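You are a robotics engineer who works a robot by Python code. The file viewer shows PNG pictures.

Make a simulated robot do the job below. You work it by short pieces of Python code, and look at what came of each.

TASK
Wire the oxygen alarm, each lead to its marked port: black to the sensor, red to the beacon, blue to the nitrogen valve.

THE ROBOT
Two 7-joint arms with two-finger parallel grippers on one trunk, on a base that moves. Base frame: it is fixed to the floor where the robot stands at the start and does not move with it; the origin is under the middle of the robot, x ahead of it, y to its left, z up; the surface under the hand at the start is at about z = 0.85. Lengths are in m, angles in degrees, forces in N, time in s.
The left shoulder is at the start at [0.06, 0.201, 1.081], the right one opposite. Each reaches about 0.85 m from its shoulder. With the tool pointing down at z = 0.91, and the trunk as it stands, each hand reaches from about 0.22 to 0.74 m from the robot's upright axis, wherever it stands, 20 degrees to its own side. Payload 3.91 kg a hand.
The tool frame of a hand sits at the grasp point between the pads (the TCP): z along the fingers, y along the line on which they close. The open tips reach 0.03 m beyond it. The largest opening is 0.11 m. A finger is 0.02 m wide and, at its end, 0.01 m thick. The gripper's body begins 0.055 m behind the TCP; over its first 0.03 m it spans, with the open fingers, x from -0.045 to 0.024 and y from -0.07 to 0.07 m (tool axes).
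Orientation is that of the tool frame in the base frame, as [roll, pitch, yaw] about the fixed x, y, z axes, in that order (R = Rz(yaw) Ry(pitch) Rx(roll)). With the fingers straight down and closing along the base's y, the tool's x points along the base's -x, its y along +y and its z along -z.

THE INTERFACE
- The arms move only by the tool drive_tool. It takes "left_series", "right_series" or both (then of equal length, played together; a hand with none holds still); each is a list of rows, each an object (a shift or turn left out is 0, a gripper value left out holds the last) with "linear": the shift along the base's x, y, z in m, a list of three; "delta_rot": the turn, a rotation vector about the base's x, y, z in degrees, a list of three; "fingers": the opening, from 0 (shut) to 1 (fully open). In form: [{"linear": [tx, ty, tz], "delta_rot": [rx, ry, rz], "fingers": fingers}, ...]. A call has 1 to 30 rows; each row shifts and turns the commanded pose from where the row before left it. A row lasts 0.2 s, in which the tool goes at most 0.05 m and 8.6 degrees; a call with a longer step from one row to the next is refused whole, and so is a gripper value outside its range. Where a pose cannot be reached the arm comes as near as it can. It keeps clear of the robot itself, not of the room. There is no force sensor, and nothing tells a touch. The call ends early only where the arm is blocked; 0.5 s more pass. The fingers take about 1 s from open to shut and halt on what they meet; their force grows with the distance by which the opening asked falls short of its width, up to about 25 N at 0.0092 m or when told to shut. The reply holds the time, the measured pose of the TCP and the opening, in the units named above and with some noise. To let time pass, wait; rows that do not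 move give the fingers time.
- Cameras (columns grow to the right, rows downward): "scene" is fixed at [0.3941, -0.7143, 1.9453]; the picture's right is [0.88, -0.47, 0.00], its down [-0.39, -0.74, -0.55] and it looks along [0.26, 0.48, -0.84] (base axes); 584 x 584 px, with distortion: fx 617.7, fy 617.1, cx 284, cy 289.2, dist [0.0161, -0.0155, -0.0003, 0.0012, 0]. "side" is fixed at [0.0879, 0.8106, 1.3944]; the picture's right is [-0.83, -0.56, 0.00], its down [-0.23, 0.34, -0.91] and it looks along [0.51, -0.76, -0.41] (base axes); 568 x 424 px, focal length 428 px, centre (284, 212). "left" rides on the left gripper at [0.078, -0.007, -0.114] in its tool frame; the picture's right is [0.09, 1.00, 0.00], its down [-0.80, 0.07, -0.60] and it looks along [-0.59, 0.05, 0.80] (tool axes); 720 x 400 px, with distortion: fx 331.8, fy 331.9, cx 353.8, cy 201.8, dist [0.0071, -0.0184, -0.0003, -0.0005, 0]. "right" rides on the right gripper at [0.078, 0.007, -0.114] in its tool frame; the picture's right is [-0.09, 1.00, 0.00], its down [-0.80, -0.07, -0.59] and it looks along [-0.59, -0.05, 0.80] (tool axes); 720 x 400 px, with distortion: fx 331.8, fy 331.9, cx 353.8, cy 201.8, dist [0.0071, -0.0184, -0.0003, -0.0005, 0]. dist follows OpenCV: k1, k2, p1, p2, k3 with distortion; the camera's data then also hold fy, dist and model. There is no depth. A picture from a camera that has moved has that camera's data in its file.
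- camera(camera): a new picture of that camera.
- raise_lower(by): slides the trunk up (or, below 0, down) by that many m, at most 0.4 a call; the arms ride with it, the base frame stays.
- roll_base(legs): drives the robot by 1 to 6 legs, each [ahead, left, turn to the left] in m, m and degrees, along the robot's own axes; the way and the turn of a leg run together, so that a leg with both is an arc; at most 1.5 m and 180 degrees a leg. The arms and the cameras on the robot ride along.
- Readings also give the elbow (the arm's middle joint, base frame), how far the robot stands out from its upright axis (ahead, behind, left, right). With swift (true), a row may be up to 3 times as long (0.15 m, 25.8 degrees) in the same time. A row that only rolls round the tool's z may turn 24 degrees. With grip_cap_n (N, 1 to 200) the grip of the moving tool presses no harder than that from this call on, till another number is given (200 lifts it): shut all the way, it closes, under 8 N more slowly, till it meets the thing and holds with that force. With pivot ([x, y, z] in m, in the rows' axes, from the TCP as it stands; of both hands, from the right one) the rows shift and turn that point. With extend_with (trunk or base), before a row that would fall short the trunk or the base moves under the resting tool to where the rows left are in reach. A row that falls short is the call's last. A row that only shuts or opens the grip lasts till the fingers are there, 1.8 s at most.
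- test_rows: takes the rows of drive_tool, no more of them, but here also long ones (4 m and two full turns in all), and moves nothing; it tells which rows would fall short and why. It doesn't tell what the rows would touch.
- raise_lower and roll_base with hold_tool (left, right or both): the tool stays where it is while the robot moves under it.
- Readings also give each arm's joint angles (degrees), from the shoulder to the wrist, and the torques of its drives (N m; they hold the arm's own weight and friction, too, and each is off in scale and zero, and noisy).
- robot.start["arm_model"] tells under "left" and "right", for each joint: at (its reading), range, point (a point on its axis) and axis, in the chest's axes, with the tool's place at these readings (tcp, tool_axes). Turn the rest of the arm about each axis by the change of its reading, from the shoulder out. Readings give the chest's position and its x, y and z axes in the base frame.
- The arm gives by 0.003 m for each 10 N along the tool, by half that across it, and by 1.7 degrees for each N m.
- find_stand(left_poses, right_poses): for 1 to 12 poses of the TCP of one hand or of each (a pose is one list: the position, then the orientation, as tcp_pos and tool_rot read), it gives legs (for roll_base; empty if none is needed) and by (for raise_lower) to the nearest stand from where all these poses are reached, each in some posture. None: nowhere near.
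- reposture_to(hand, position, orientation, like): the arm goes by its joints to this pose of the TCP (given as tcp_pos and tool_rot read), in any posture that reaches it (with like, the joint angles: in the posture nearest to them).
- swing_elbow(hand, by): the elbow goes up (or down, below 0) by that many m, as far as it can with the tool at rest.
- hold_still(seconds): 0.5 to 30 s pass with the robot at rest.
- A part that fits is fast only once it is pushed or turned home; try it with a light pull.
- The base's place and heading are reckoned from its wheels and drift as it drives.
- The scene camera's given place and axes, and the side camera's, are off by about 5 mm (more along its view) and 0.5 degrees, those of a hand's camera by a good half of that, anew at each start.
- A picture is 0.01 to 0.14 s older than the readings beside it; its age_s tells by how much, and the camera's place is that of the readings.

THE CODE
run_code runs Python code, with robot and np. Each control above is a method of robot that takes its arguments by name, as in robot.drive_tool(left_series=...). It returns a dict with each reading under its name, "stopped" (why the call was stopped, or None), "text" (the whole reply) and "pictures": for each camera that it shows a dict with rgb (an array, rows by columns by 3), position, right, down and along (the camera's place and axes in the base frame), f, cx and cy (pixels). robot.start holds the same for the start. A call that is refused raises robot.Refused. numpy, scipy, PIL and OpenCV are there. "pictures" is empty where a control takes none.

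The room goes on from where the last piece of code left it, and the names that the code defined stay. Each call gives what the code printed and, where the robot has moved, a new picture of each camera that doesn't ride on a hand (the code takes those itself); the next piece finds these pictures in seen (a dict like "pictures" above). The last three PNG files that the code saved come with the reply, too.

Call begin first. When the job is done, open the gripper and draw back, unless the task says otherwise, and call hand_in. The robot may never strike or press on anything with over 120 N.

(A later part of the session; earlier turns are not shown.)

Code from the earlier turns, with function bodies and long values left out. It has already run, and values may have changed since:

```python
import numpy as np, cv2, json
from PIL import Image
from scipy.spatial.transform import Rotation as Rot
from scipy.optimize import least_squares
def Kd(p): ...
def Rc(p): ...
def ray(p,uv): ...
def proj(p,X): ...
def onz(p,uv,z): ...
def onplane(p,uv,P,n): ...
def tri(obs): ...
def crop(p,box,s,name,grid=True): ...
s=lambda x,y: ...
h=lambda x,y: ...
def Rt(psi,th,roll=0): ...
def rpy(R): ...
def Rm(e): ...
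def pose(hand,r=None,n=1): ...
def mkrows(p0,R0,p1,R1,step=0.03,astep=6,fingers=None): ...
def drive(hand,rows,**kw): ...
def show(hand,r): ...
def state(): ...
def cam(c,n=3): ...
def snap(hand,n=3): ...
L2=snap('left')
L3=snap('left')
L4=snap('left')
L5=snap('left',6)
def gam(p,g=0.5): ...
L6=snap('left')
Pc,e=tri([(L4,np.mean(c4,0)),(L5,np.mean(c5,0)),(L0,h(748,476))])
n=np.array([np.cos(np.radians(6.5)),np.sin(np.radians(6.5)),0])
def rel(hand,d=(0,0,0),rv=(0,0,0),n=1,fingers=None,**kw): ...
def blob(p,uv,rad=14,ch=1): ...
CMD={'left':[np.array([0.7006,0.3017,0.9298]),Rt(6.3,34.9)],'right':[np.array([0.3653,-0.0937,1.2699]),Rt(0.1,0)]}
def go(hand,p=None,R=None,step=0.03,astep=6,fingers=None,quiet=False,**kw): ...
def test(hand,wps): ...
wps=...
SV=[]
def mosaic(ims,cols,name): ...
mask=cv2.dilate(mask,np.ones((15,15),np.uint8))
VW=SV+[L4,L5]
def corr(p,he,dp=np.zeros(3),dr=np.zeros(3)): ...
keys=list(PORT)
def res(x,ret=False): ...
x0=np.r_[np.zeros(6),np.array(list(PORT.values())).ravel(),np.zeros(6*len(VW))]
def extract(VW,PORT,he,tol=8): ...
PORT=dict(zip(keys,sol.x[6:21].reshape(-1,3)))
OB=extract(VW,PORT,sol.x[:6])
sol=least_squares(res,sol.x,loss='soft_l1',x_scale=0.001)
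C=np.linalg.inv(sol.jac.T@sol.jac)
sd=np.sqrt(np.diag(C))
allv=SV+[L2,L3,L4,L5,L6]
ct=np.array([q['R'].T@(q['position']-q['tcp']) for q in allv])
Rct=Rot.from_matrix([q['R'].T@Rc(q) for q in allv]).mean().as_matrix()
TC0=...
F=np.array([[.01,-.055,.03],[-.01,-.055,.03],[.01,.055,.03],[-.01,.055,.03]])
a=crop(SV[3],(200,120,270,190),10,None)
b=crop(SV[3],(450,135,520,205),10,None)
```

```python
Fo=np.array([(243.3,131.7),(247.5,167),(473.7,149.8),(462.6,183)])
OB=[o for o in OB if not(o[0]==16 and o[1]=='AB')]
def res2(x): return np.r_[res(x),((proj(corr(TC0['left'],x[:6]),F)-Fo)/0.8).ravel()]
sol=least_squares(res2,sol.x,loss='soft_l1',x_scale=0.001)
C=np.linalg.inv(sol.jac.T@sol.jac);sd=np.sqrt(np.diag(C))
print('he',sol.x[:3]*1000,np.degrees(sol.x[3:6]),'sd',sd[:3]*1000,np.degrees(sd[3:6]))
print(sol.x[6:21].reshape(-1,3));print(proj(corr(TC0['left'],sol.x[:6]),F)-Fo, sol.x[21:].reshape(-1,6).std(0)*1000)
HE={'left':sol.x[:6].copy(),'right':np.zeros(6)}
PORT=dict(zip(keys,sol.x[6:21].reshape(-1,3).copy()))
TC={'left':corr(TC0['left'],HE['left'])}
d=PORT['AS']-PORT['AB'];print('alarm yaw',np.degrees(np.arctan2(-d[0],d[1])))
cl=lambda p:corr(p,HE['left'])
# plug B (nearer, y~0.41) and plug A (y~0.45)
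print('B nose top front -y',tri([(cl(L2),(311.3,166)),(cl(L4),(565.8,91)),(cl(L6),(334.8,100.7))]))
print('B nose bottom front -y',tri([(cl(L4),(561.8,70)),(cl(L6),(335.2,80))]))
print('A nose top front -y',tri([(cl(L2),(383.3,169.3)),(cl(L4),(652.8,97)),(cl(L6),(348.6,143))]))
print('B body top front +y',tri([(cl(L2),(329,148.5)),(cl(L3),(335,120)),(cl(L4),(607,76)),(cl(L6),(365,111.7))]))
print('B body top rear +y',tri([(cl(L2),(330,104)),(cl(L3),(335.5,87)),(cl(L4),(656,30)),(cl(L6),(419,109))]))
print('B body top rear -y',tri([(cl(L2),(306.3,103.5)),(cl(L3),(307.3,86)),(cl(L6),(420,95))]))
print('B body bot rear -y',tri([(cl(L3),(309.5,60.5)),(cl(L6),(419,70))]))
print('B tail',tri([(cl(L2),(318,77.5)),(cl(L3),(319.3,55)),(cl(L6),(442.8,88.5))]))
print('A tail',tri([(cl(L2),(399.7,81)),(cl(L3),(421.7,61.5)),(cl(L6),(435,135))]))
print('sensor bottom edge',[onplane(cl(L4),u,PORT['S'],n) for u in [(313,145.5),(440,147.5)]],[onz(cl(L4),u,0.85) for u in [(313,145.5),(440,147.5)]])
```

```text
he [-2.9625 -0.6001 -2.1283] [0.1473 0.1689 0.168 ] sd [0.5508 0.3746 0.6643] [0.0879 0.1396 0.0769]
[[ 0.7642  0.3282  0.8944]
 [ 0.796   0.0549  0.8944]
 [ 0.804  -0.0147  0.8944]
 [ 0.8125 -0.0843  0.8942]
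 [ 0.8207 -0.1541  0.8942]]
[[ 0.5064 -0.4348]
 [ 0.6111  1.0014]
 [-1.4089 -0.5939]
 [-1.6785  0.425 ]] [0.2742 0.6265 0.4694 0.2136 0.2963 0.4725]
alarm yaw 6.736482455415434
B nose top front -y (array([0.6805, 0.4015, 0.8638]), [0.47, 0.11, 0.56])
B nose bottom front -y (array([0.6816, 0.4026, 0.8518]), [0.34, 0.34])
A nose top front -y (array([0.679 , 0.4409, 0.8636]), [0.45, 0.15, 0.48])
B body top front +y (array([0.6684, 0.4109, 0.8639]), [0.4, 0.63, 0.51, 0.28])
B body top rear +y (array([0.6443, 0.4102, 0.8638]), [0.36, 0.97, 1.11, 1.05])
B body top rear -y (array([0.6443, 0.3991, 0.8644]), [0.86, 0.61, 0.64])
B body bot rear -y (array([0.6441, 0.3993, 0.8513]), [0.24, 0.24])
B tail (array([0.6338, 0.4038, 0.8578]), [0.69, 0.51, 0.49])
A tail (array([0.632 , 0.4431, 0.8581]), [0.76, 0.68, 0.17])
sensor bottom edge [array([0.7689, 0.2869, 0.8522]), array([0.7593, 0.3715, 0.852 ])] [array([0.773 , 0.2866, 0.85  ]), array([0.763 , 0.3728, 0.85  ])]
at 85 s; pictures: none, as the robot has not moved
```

```python
_snap=snap
def snap(hand,n=3):
    p=_snap(hand,n); q=corr(p,HE[hand]); q['raw']=p; return q
test('left',[([0.58,0.30,0.95],Rt(60,10)),([0.58,0.30,0.92],Rt(115,0)),([0.58,0.30,0.882],Rt(115,0)),([0.58,0.30,0.93],Rt(115,0)),([0.62,0.05,0.93],Rt(60,0)),([0.62,-0.20,0.93],Rt(7,0)),([0.62,-0.20,0.882],Rt(7,0))])
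go('left',[0.58,0.30,0.93],Rt(25,15))
Ra=snap('left')
go('left',[0.58,0.30,0.92],Rt(115,0))
Rb=snap('left')
crop(Ra,(220,20,480,200),5,'a.png');crop(Rb,(220,20,480,200),5,'b.png')
```

```text
left hand would fall short: row 6, 7 (row 6: joint 4 at its end (1 is at the shoulder); short by 0.071 m and 16.0 degrees; no clear posture reaches the last pose from here; it does with the base 0.071 m ahead and -0.071 to the left; it does with the tool turned by [-18.0, -24.0, 0.0] degrees about the base axes; with extend_with the robot looks for a place from which the rows are in reach)
left [0.581  0.2977 0.9302] [179.9, 15.0, -154.8] w 0.1099 q [-12.8, 44.7, -30.3, 85.2, -5.3, 36.7, 20.0] t 88.2
left [0.581  0.2997 0.9202] [179.8, 0.2, -65.0] w 0.1099 q [-15.6, 56.3, -46.4, 70.8, 20.2, 59.7, 92.2] t 92.4
at 93 s; pictures: scene, side, a.png, b.png
```

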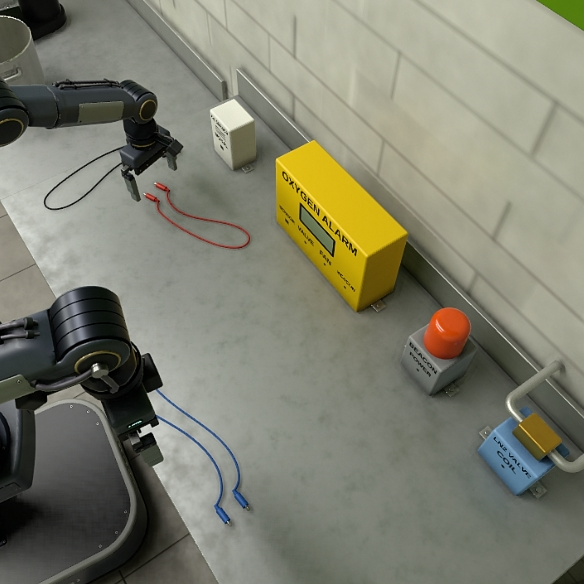

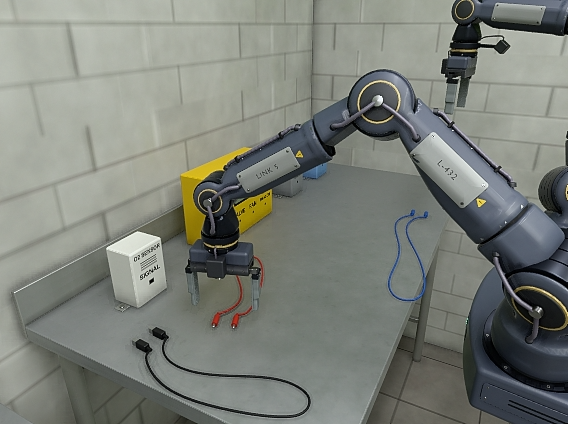

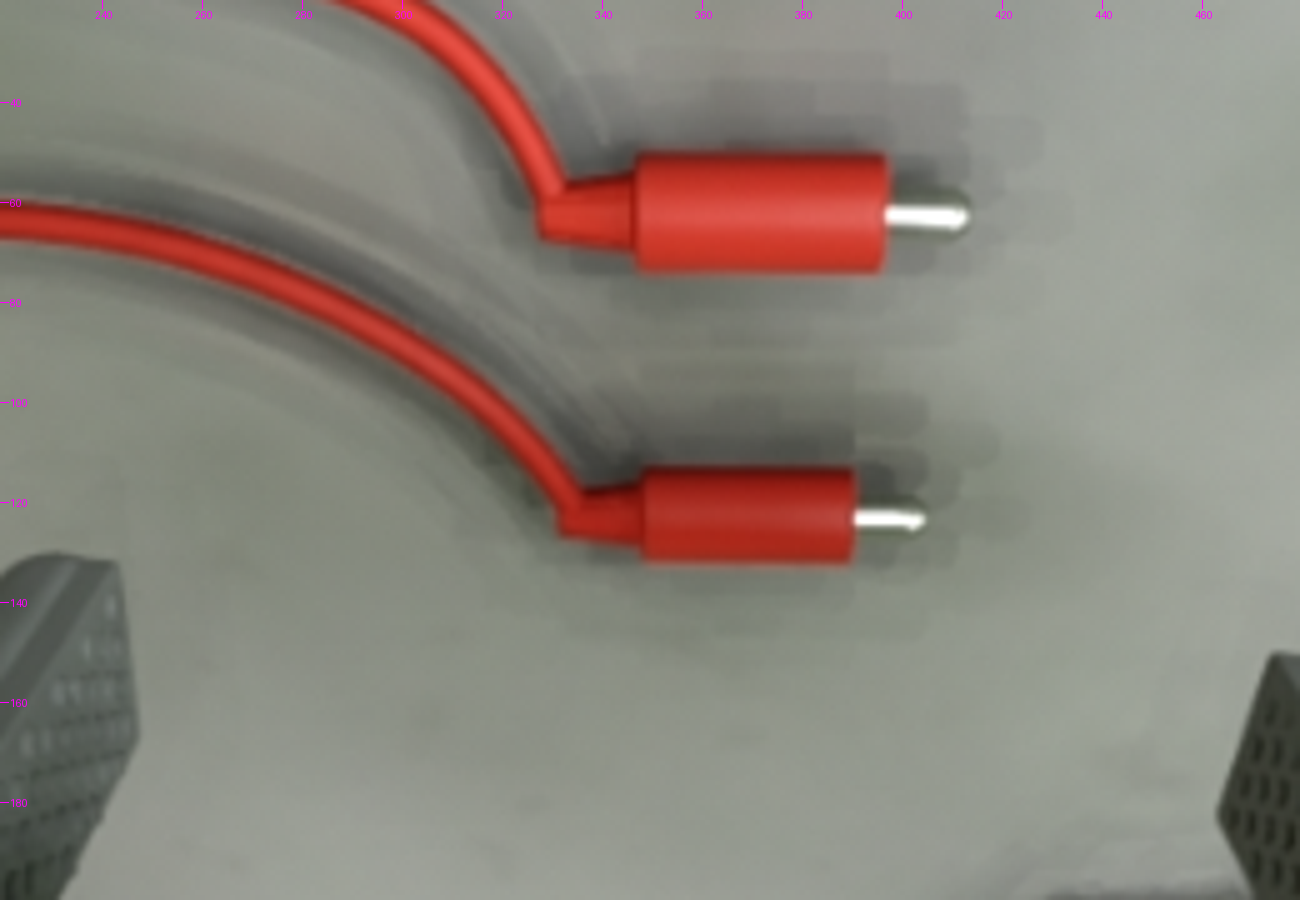

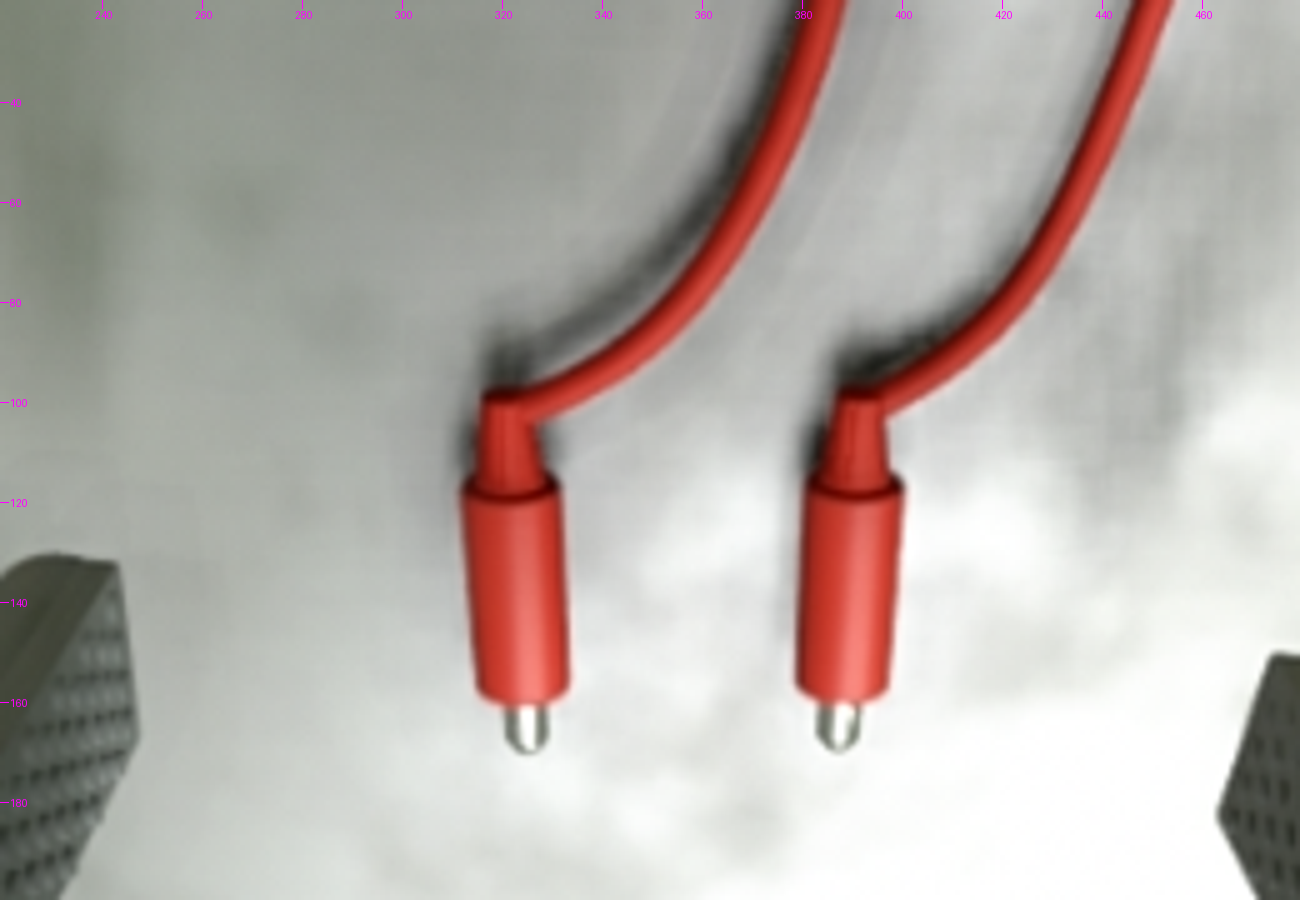

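```python
t1=tri([(Ra,(327.3,63.3)),(Rb,(391.3,99))]);e1=tri([(Ra,(413.5,62.5)),(Rb,(387,168.5))])
t2=tri([(Ra,(331,123)),(Rb,(320.7,100))]);e2=tri([(Ra,(404.8,123.3)),(Rb,(325,169))])
print(t1,e1,t2,e2)
for a,b in((t1,e1),(t2,e2)):
    d=b[0]-a[0];print(np.linalg.norm(d),np.degrees(np.arctan2(d[1],d[0])))
zz=0.8565
Q=np.array([onz(Ra,u,zz) for u in [(327.3,63.3),(346.5,62.5),(396,62.3),(413.5,62.5)]]);print(Q,np.linalg.norm(np.diff(Q,axis=0),axis=1))
print('dia',np.linalg.norm(onz(Rb,(312,120),zz)-onz(Rb,(332,120),zz)),np.linalg.norm(onz(Rb,(320.3,163),zz)-onz(Rb,(329.3,163),zz)))
test('left',[([0.58,0.30,0.93],Rt(115,0)),([0.56,0.05,0.93],Rt(60,0)),([0.54,-0.17,0.93],Rt(7,0)),([0.54,-0.17,0.882],Rt(7,0))])
test('left',[([0.58,0.30,0.93],Rt(120,30)),([0.58,0.30,0.885],Rt(120,30)),([0.58,0.30,0.93],Rt(120,30)),([0.58,0.2,0.93],Rt(50,30)),([0.62,0.05,0.93],Rt(7,30)),([0.62,-0.2,0.93],Rt(0,30)),([0.62,-0.2,0.882],Rt(0,30))])
```

```text
(array([0.5727, 0.275 , 0.8595]), [0.38, 0.38]) (array([0.5502, 0.3131, 0.8582]), [0.58, 0.58]) (array([0.6052, 0.294 , 0.8599]), [0.17, 0.17]) (array([0.5833, 0.3324, 0.8584]), [0.63, 0.63])
0.04421068116884614 120.56563146371768
0.044218644101505 119.6666322739027
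[[0.5743 0.276  0.8565]
 [0.5688 0.2844 0.8565]
 [0.5555 0.3065 0.8565]
 [0.5509 0.3144 0.8565]] [0.0101 0.0258 0.0091]
dia 0.011293191050266908 0.005534557365807672
every row is in reach
every row is in reach
at 93 s; pictures: scene, side
```

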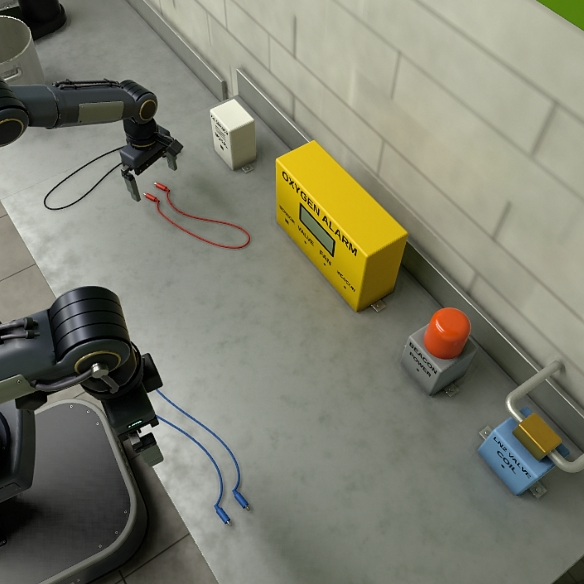

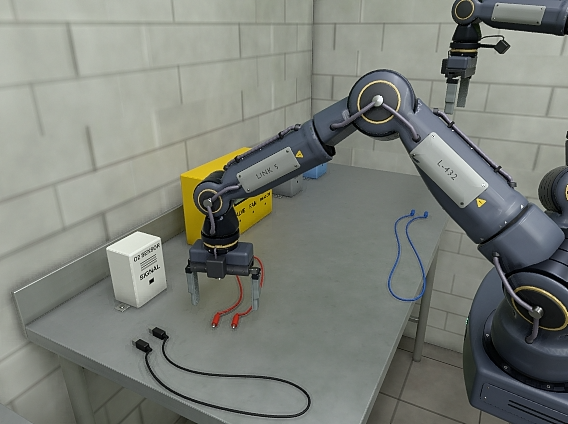

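```python
ZT=0.851
def U(psi): return np.array([np.cos(np.radians(psi)),np.sin(np.radians(psi)),0])
def V(psi): return U(psi+90)
Z=np.array([0,0,1.])
def grasp_tcp(B,psi,th,ahead=0.0045,clear=0.001,zt=None):
    R=Rt(psi,th); low=np.array(B,float)+ahead*U(psi); low[2]=(ZT if zt is None else zt)+clear
    return low-R@np.array([0.01,0,0.03]),R
def grip(hand,w,n=1,**kw):
    r=robot.drive_tool(**{hand+'_series':[{'fingers':float(np.clip(w/0.11,0,1))}]*n},**kw); print('grip',r[hand+'_grip_width'],r['stopped']); return r
def mark(im,box,s,pts,col=(0,255,0)):
    from PIL import ImageDraw
    d=ImageDraw.Draw(im)
    for u,v in np.atleast_2d(pts):
        X,Y=(u-int(box[0])+.5)*s,(v-int(box[1])+.5)*s
        d.line([X-5,Y,X+5,Y],fill=col);d.line([X,Y-5,X,Y+5],fill=col)
    return im
psi=119.7;B=t2[0]+0.010*U(psi)
p,R=grasp_tcp(B,psi,27)
go('left',p+0.04*Z,R,fingers=0.28)
go('left',p+0.012*Z,R,step=0.01)
q=snap('left');box=(290,90,430,230)
mark(crop(q,box,7,None),box,7,proj(q,[t2[0],e2[0]])).save('a.png')
print(q['tcp']-CMD['left'][0])
```

```text
left [0.6    0.3035 0.9242] [179.8, 27.2, -60.2] w 0.0307 q [-19.4, 72.9, -57.2, 51.1, 8.9, 78.5, 110.1] t 94.3
left [0.6009 0.3018 0.8977] [179.6, 27.2, -60.1] w 0.0307 q [-18.2, 75.3, -56.4, 50.8, 9.4, 76.4, 111.0] t 95.3
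[ 0.0004 -0.0005  0.0019]
at 96 s; pictures: scene, side, a.png
```

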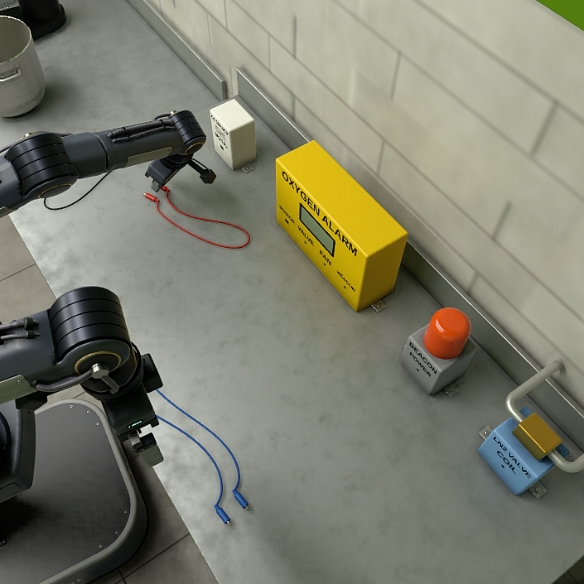

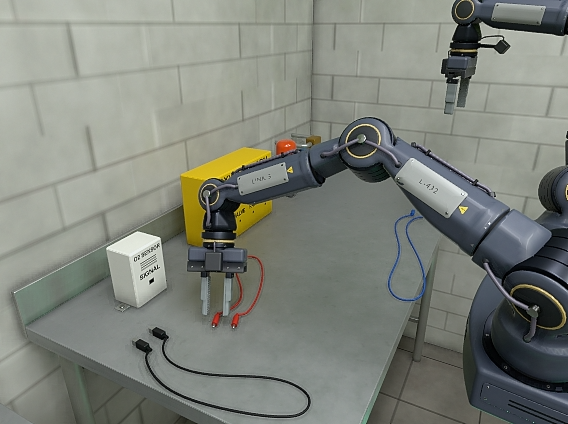

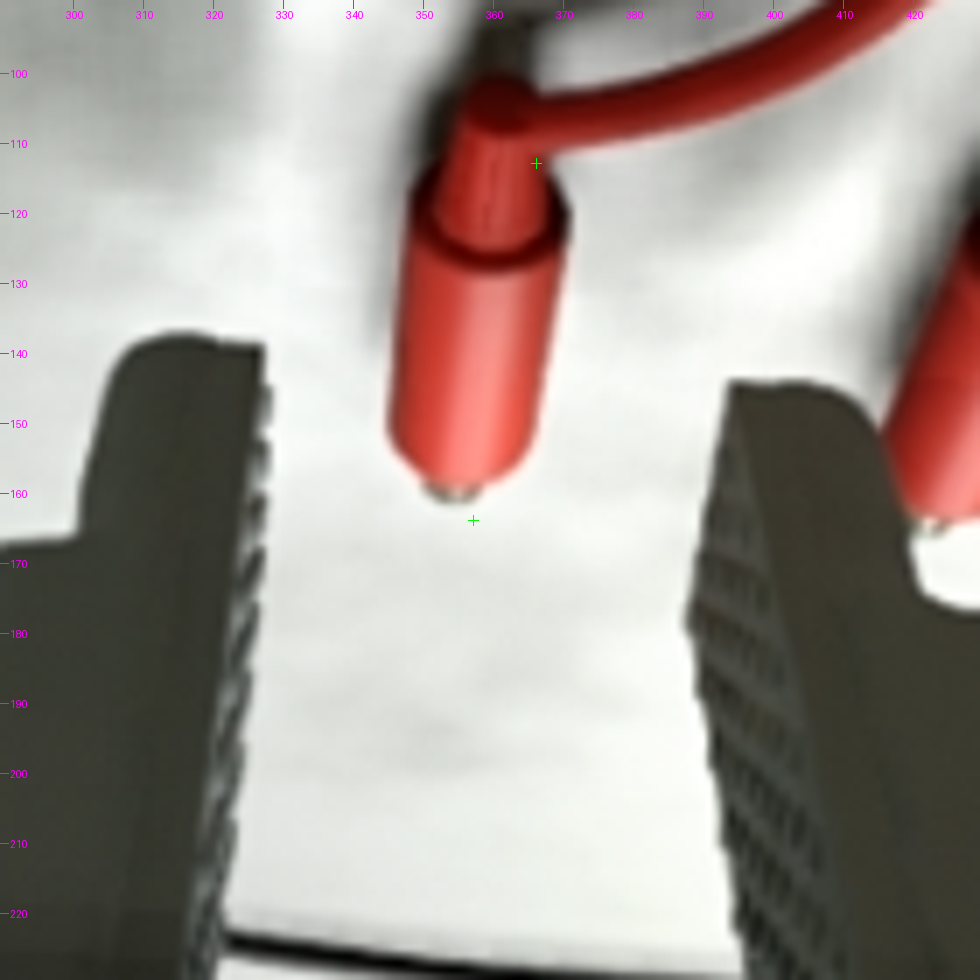

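```python
qa=q;p0=CMD['left'][0].copy()
go('left',p0+0.02*Z+0.04*V(psi),quiet=True);qb=snap('left')
go('left',p0+0.02*Z-0.04*V(psi),quiet=True);qc=snap('left')
go('left',p0+0.02*Z,quiet=True)
ims=[]
for q in(qb,qc):
    e=proj(q,t2[0]);box=(e[0]-45,e[1]-30,e[0]+45,e[1]+70);ims.append(mark(crop(q,box,8,None),box,8,proj(q,[t2[0],e2[0]])))
mosaic(ims,2,'a.png')
```

```text
at 99 s; pictures: scene, side, a.png
```

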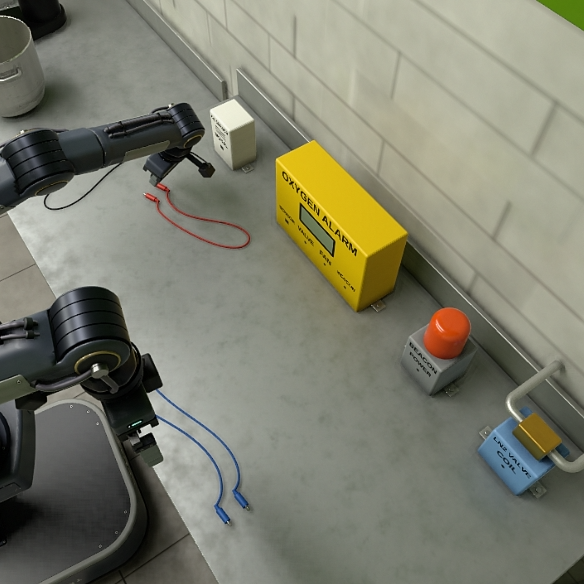

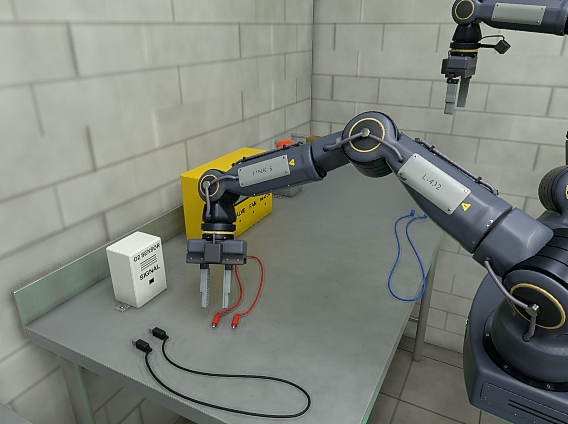

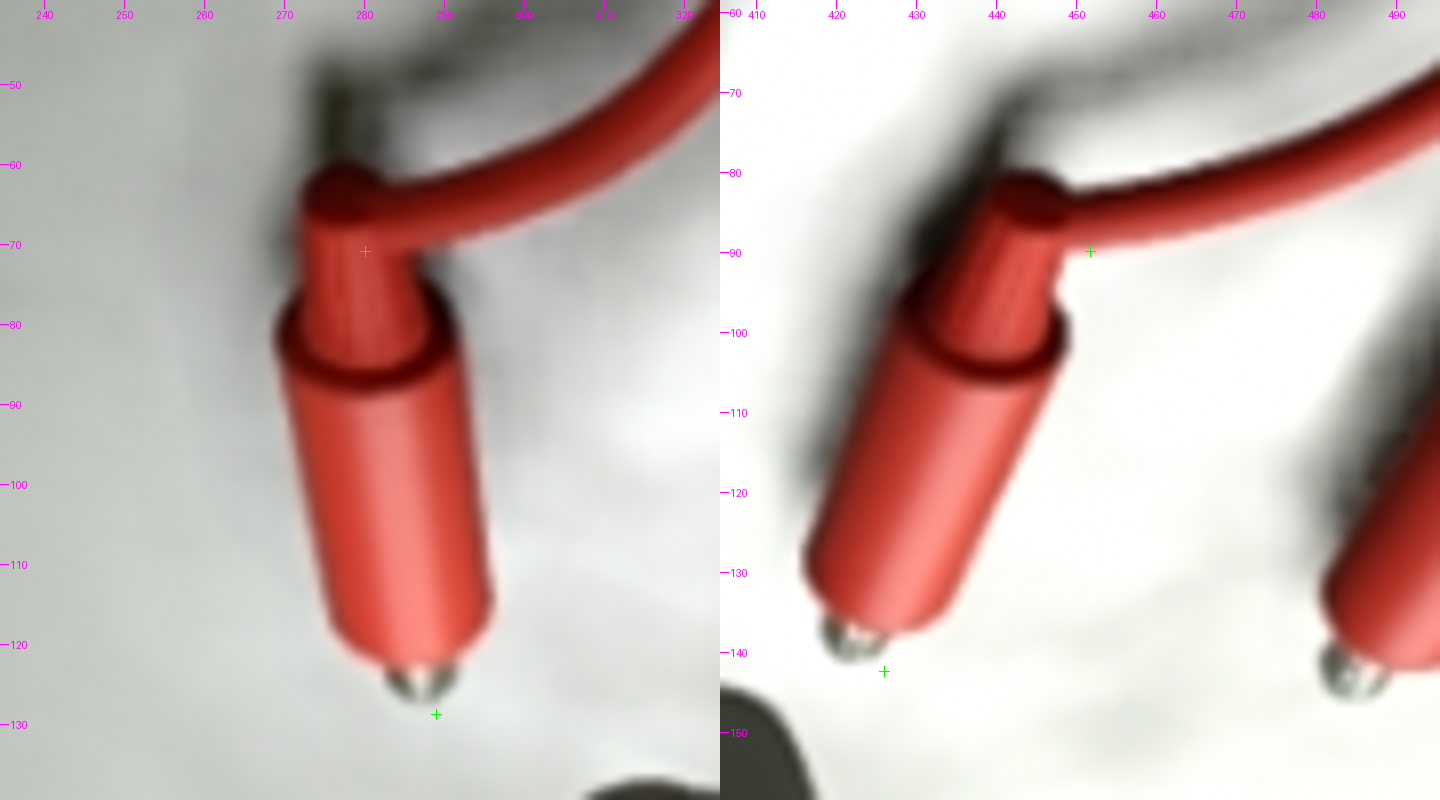

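```python
from scipy.ndimage import map_coordinates, gaussian_filter
def axis_frame(yaw,pitch,roll=0):
    return Rot.from_euler('ZYX',[yaw,-pitch,roll],degrees=True).as_matrix()
def barrel_pts(campos,B,M,L=0.026,r=0.0055):
    """contour points (3D) and tangents of the plug's body; B = rear centre of the body, M columns = axis,left,up"""
    a=M[:,0];c=campos-B;cp=c-a*np.dot(c,a);dd=np.linalg.norm(cp);e1=cp/dd;e2=np.cross(a,e1);ph=np.arccos(r/dd)
    P=[];T=[]
    for sgn in(1,-1):
        o=r*(np.cos(ph)*e1+sgn*np.sin(ph)*e2)
        for t in np.linspace(0.1,0.9,10):P.append(B+a*L*t+o);T.append(a)
    for t in(0,1):
        for f in np.linspace(-ph*0.8,ph*0.8,11):
            P.append(B+a*L*t+r*(np.cos(f)*e1+np.sin(f)*e2));T.append(-np.sin(f)*e1+np.cos(f)*e2)
    return np.array(P),np.array(T)
def edge_search(q,uv,nn,rng):
    img=q.setdefault('_f',q['rgb'].astype(float))
    ts=np.arange(-rng-.5,rng+.51,0.1);pts=uv[:,None,:]+ts[None,:,None]*nn[:,None,:]
    v=np.stack([map_coordinates(img[...,c],[pts[...,1],pts[...,0]],order=3,mode='nearest') for c in range(3)],-1)
    g=np.linalg.norm(v[:,10:]-v[:,:-10],axis=2);tt=ts[5:-5]
    k=(g*np.exp(-0.5*(tt/(1.5*rng))**2)).argmax(1)
    return tt[k],g[np.arange(len(k)),k]
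def fit_model(views,ptsfun,x0,prior,rngs=(3,2,1.5,1.2),valid=None):
    """ptsfun(campos,x)->P,T ; prior: list of (value,sigma) or None"""
    x=np.array(x0,float)
    for rng in rngs:
        tg=[]
        for q in views:
            P,T=ptsfun(q,x);uv=proj(q,P);t=proj(q,P+T*1e-4)-uv;t/=np.linalg.norm(t,axis=1)[:,None];nn=np.c_[-t[:,1],t[:,0]]
            o,g=edge_search(q,uv,nn,rng);w=(g>8)*1.0
            if valid is not None:w*=valid(q,P,uv)
            tg.append((uv+o[:,None]*nn,nn,w))
        def f(x):
            e=[((proj(q,ptsfun(q,x)[0])-t[0])*t[1]).sum(1)*t[2]/0.4 for q,t in zip(views,tg)]
            return np.r_[np.concatenate(e),[(x[i]-p[0])/p[1] for i,p in enumerate(prior) if p]]
        so=least_squares(f,x,loss='cauchy',x_scale='jac');x=so.x
    return x,np.median(np.abs(so.fun))*0.4
def dots(q,P,box,s,name=None,g=1.0,col=(0,255,0)):
    from PIL import ImageDraw
    im=crop(gam(q,g),box,s,None);d=ImageDraw.Draw(im)
    for u,v in np.atleast_2d(proj(q,P)):
        X,Y=(u-int(box[0])+.5)*s,(v-int(box[1])+.5)*s;d.ellipse([X-1.5,Y-1.5,X+1.5,Y+1.5],fill=col)
    if name:im.save(name)
    return im
def abox(q,P,w=45,h_=50):
    e=proj(q,P);return (int(e[0])-w,int(e[1])-h_,int(e[0])+w,int(e[1])+h_)
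T,e=tri([(qa,(360.8,104.6)),(qb,(277.2,63.8)),(qc,(444.3,83.6))]);print(T,e)
bf=lambda q,x:barrel_pts(q['position'],x[:3],axis_frame(x[3],x[4]),x[5],x[6])
x,e=fit_model([qa,qb,qc],bf,np.r_[T+0.01*U(psi),psi,0,0.026,0.0055],[None]*4+[(0,0.3),(0.026,0.001),(0.0055,0.0003)]);print(x,e)
mosaic([dots(q,bf(q,x)[0],abox(q,x[:3]+0.008*U(psi),35,50),7) for q in(qa,qb,qc)],3,'a.png')
```

```text
[0.6063 0.2969 0.8536] [0.07, 0.22, 0.26]
[  0.601    0.3055   0.8536 120.3224   0.0844   0.026    0.0059] 0.11253058983260589
at 99 s; pictures: a.png
```

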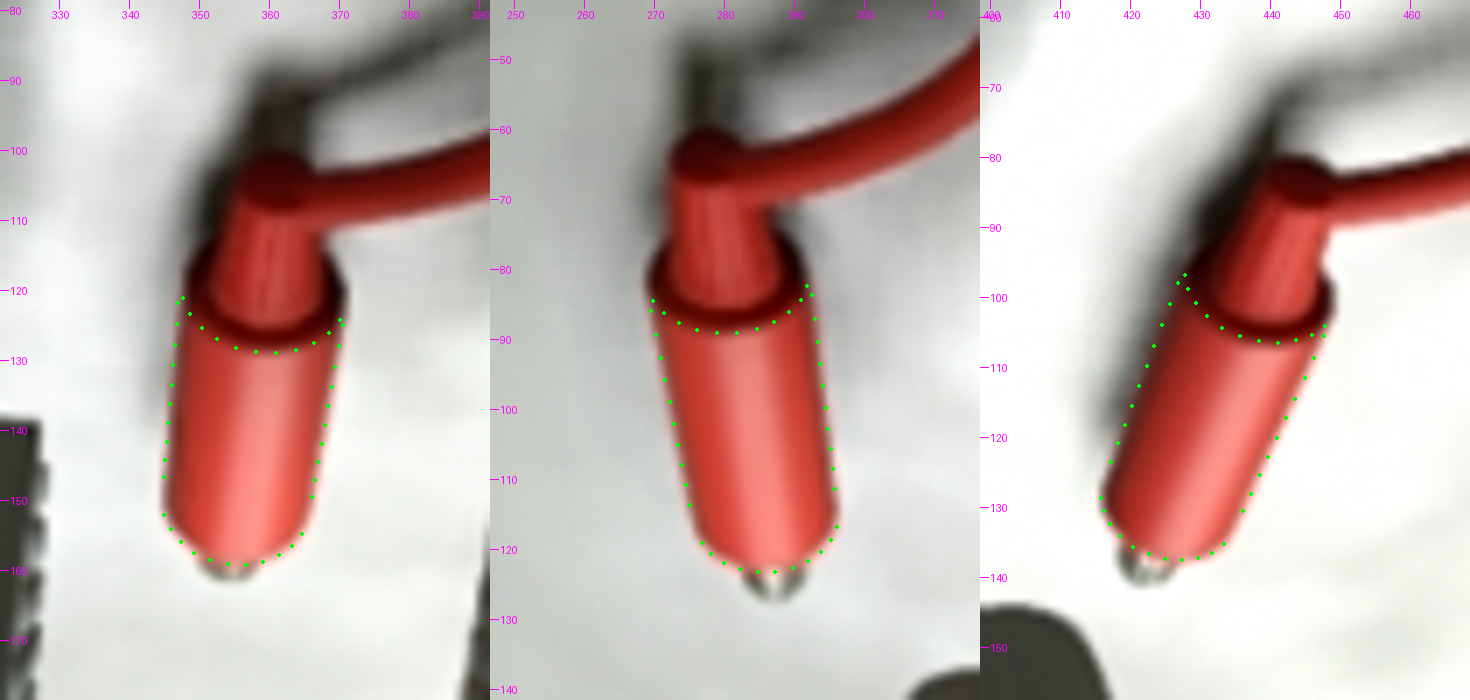

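```python
xr=x.copy();psi=xr[3]
p,R=grasp_tcp(xr[:3],psi,27,zt=0.848,clear=0)
off=np.array([0.0004,-0.0005,0.0015])
go('left',p-off+0.012*Z,R,step=0.01,quiet=True)
xx=xr.copy()
for dz in(0.008,0.005,0.003,0.002,0.001,0.0):
    r=go('left',p-off+dz*Z,R,step=0.004,quiet=True);q=snap('left',2)
    xx,e=fit_model([q],bf,xr,[None,None,(xr[2],1e-5),None,(0,0.01),(0.026,1e-5),(0.0059,1e-5)])
    print(dz,(q['tcp']-p)*1000,(xx[:3]-xr[:3])*1000,xx[3].round(1),round(e,2),proj(q,xx[:3]),r['left_joint torques'])
dots(q,bf(q,xx)[0],(290,90,430,230),7,'a.png');
```

```text
0.008 [-0.2928 -0.7239  6.6299] [-1.0213  0.0111  0.0001] 120.2 0.1 [362.5822 132.8893] [-5.99, -18.28, -2.62, -4.78, -0.48, 0.17, 0.02]
0.005 [ 0.8072 -0.9239  2.9299] [-1.9282  0.0549  0.0002] 120.2 0.1 [362.7139 137.6699] [-6.22, -18.83, -2.83, -4.61, -0.47, 0.16, 0.0]
0.003 [ 0.6072 -0.9239  1.8299] [ 0.5331 -1.6155  0.    ] 119.0 0.17 [358.5319 138.5412] [-6.16, -18.28, -2.97, -4.49, -0.47, 0.24, 0.03]
0.002 [ 1.1072 -0.5239  1.8299] [-0.3117 -0.4154 -0.0001] 118.6 0.22 [359.8897 140.3779] [-6.7, -18.7, -2.79, -4.39, -0.52, 0.2, 0.0]
0.001 [ 1.1072 -0.6239  1.7299] [ 0.9663 -2.4867 -0.0001] 118.3 0.36 [360.4202 137.3996] [-5.33, -15.98, -1.94, -4.13, -0.12, -0.18, -0.03]
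0.0 [ 1.1072 -0.6239  1.7299] [-1.0621  0.1907  0.0001] 123.0 0.24 [362.1062 140.4291] [-5.22, -15.47, -1.42, -3.91, 0.1, -0.33, -0.02]
at 106 s; pictures: scene, side, a.png
```

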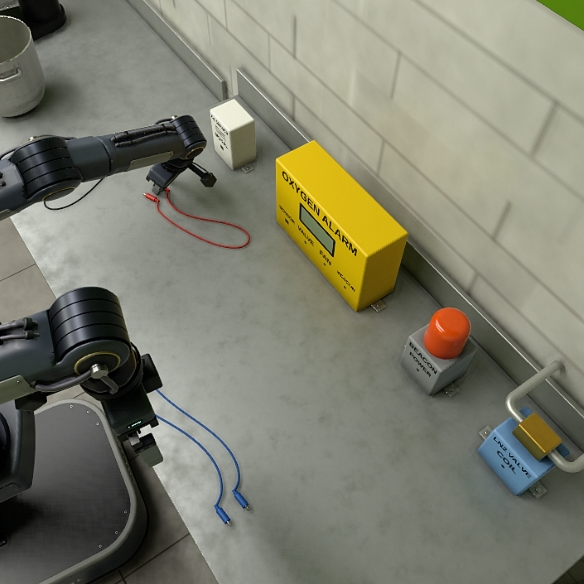

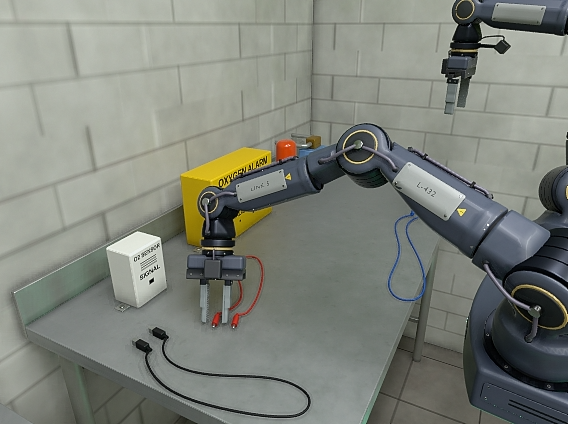

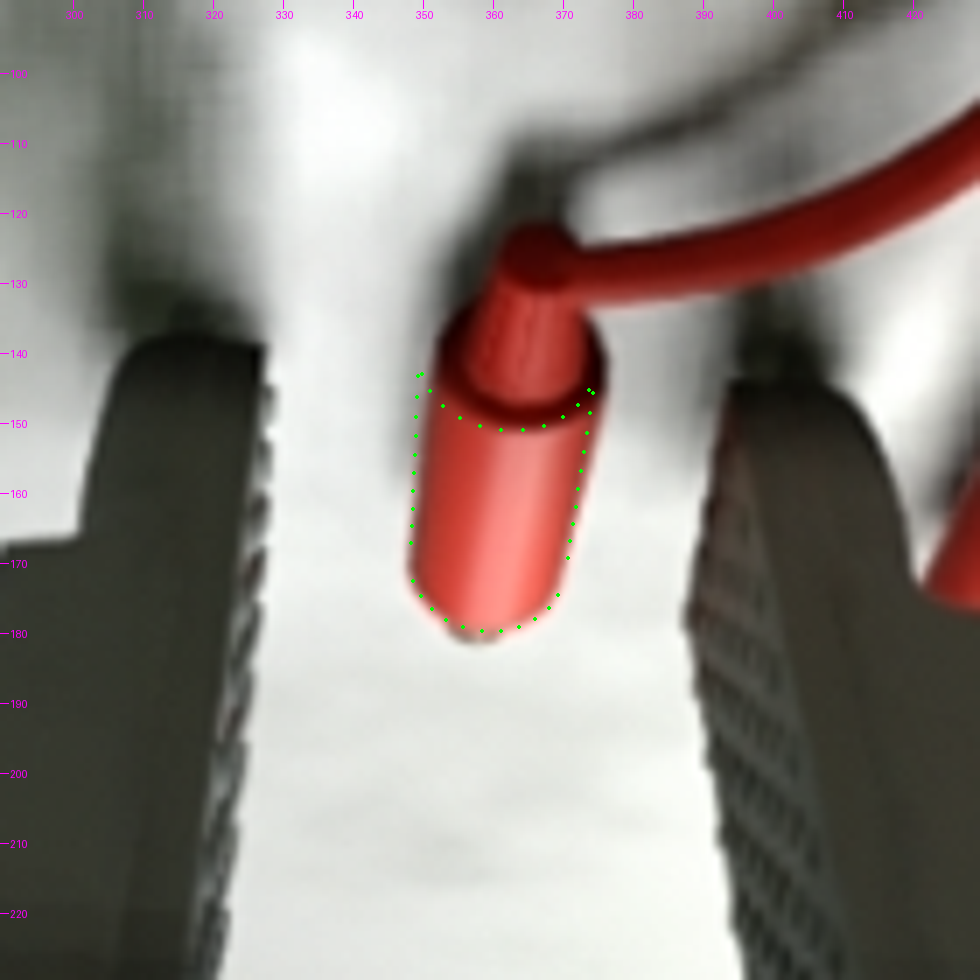

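```python
ZT=0.850
go('left',p-off+0.0036*Z+0.0012*V(psi),R,quiet=True)
q0=snap('left')
grip('left',0)
q1=snap('left')
go('left',CMD['left'][0]+0.04*Z,step=0.01)
q2=snap('left')
mosaic([crop(q,(320,100,400,200),6,None) for q in(q0,q1,q2)],3,'a.png')
```

```text
grip 0.0107 None
left [0.6017 0.3053 0.9218] [179.7, 27.1, -59.8] w 0.0107 q [-18.8, 73.2, -57.3, 50.6, 9.2, 78.6, 110.2] t 110.4
at 111 s; pictures: scene, side, a.png
```

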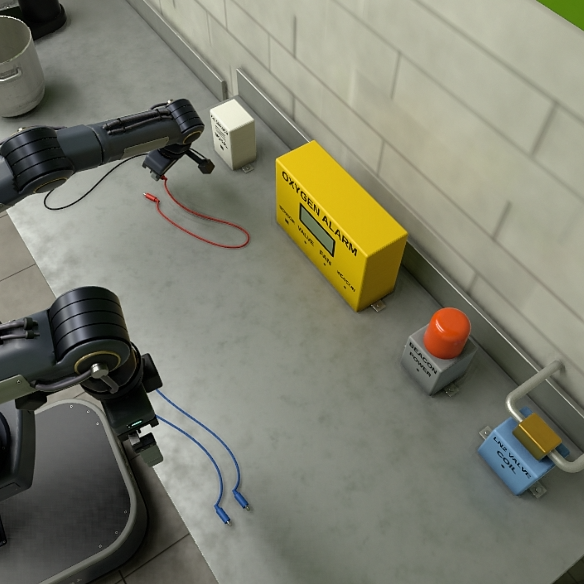

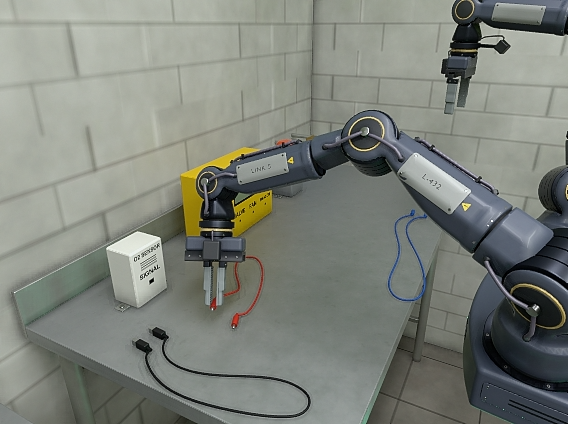

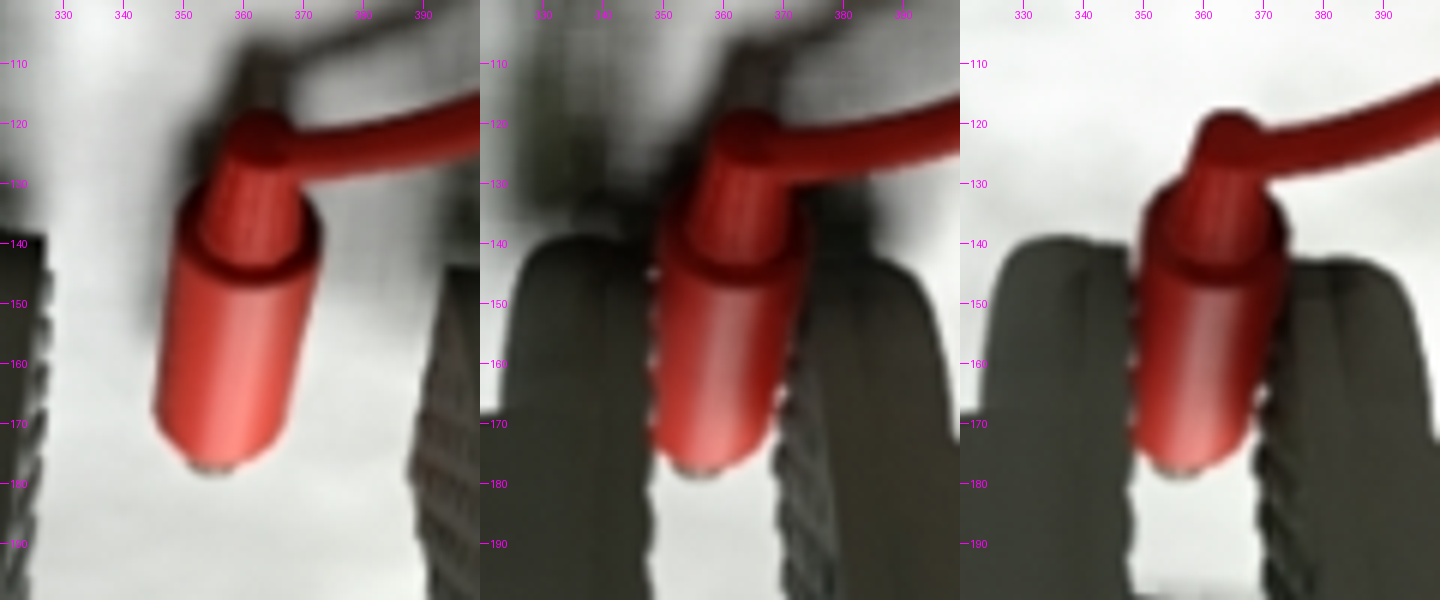

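```python
zg=CMD['left'][0][2]-0.04
go('left',[0.59,0.2,0.93],Rt(60,27))
go('left',[0.61,0.05,0.93],Rt(10,27))
go('left',[0.62,-0.19,0.92],Rt(3,27))
q3=snap('left')
crop(q3,(0,0,720,400),2,'a.png');
```

```text
left [0.5918 0.198  0.932 ] [179.7, 27.3, -119.9] w 0.0107 q [-39.6, 62.5, -50.3, 81.5, -3.7, 42.3, 73.1] t 113.6
left [0.6099 0.0501 0.9323] [179.9, 27.2, -170.0] w 0.0107 q [-39.8, 57.9, -31.5, 83.1, -13.7, 27.7, 42.3] t 116.5
left [ 0.619  -0.1917  0.9193] [179.8, 27.1, -177.2] w 0.0107 q [-47.8, 83.6, -26.0, 40.1, -10.1, 52.1, 49.8] t 118.8
at 119 s; pictures: scene, side, a.png
```

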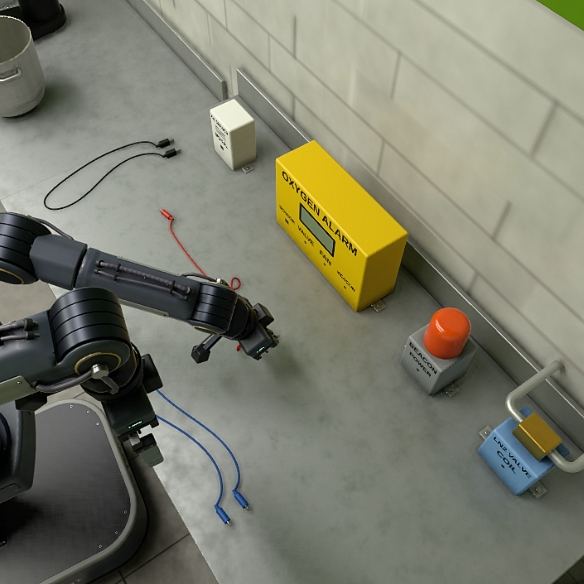

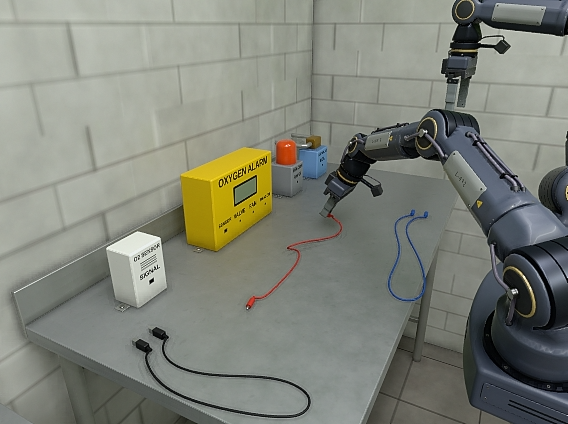

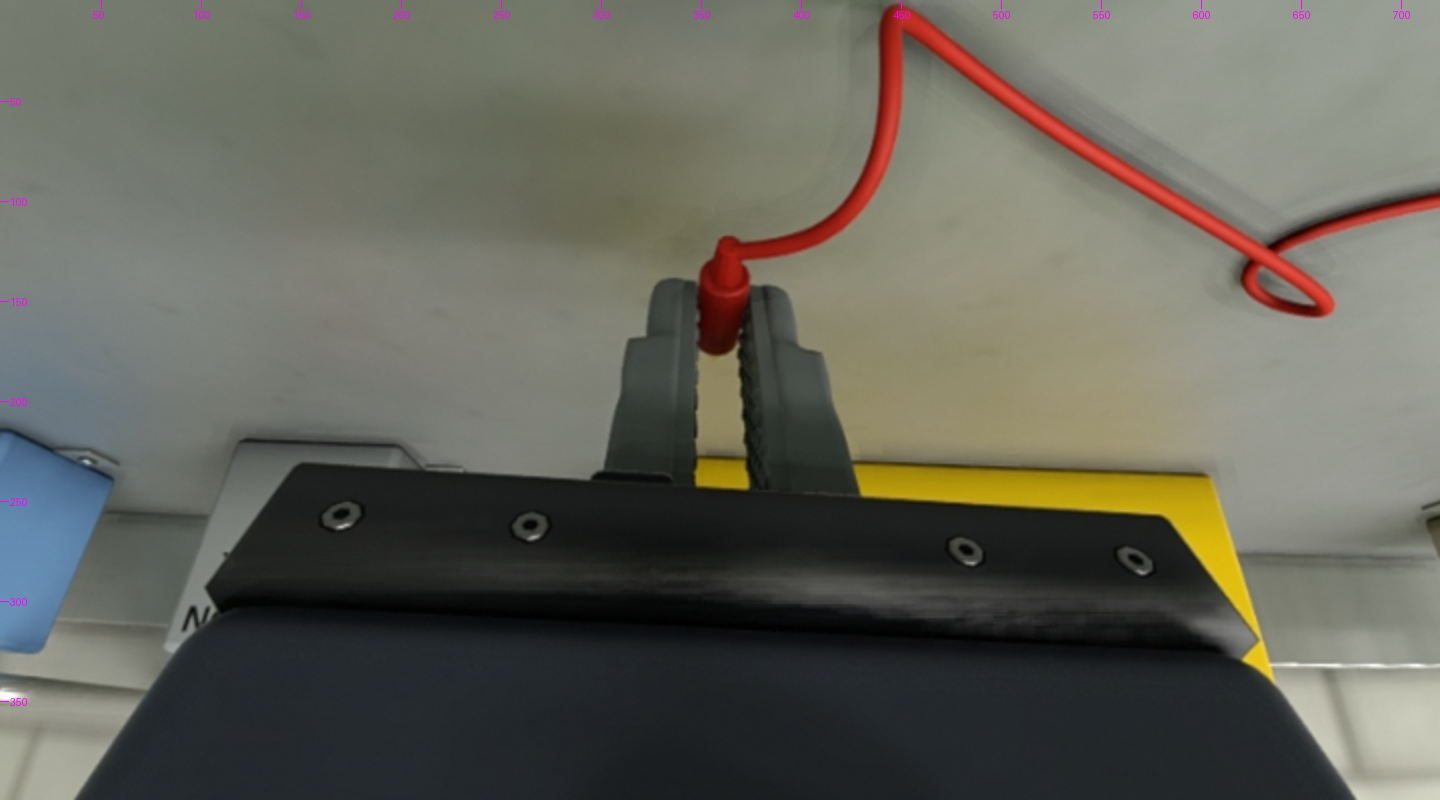

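```python
go('left',[0.62,-0.17,zg+0.01],step=0.01)
go('left',[0.62,-0.17,zg+0.001],step=0.005)
q4=snap('left')
grip('left',0.03)
q5=snap('left')
go('left',[0.61,-0.17,0.94],step=0.015)
q6=snap('left')
mosaic([crop(q,(200,0,720,250),2,None) for q in(q4,q5,q6)],1,'a.png')
```

```text
left [ 0.6214 -0.1714  0.8906] [179.8, 27.1, -177.2] w 0.0107 q [-46.9, 83.3, -26.3, 45.6, -10.5, 46.3, 49.9] t 120.5
left [ 0.62   -0.1713  0.8832] [179.8, 27.1, -177.2] w 0.0104 q [-46.7, 84.1, -26.4, 45.8, -10.5, 45.4, 50.2] t 121.1
grip 0.0294 None
left [ 0.6108 -0.169   0.9432] [179.7, 27.0, -177.2] w 0.0294 q [-49.1, 77.2, -26.2, 49.0, -10.6, 49.4, 48.8] t 124.4
at 125 s; pictures: scene, side, a.png
```

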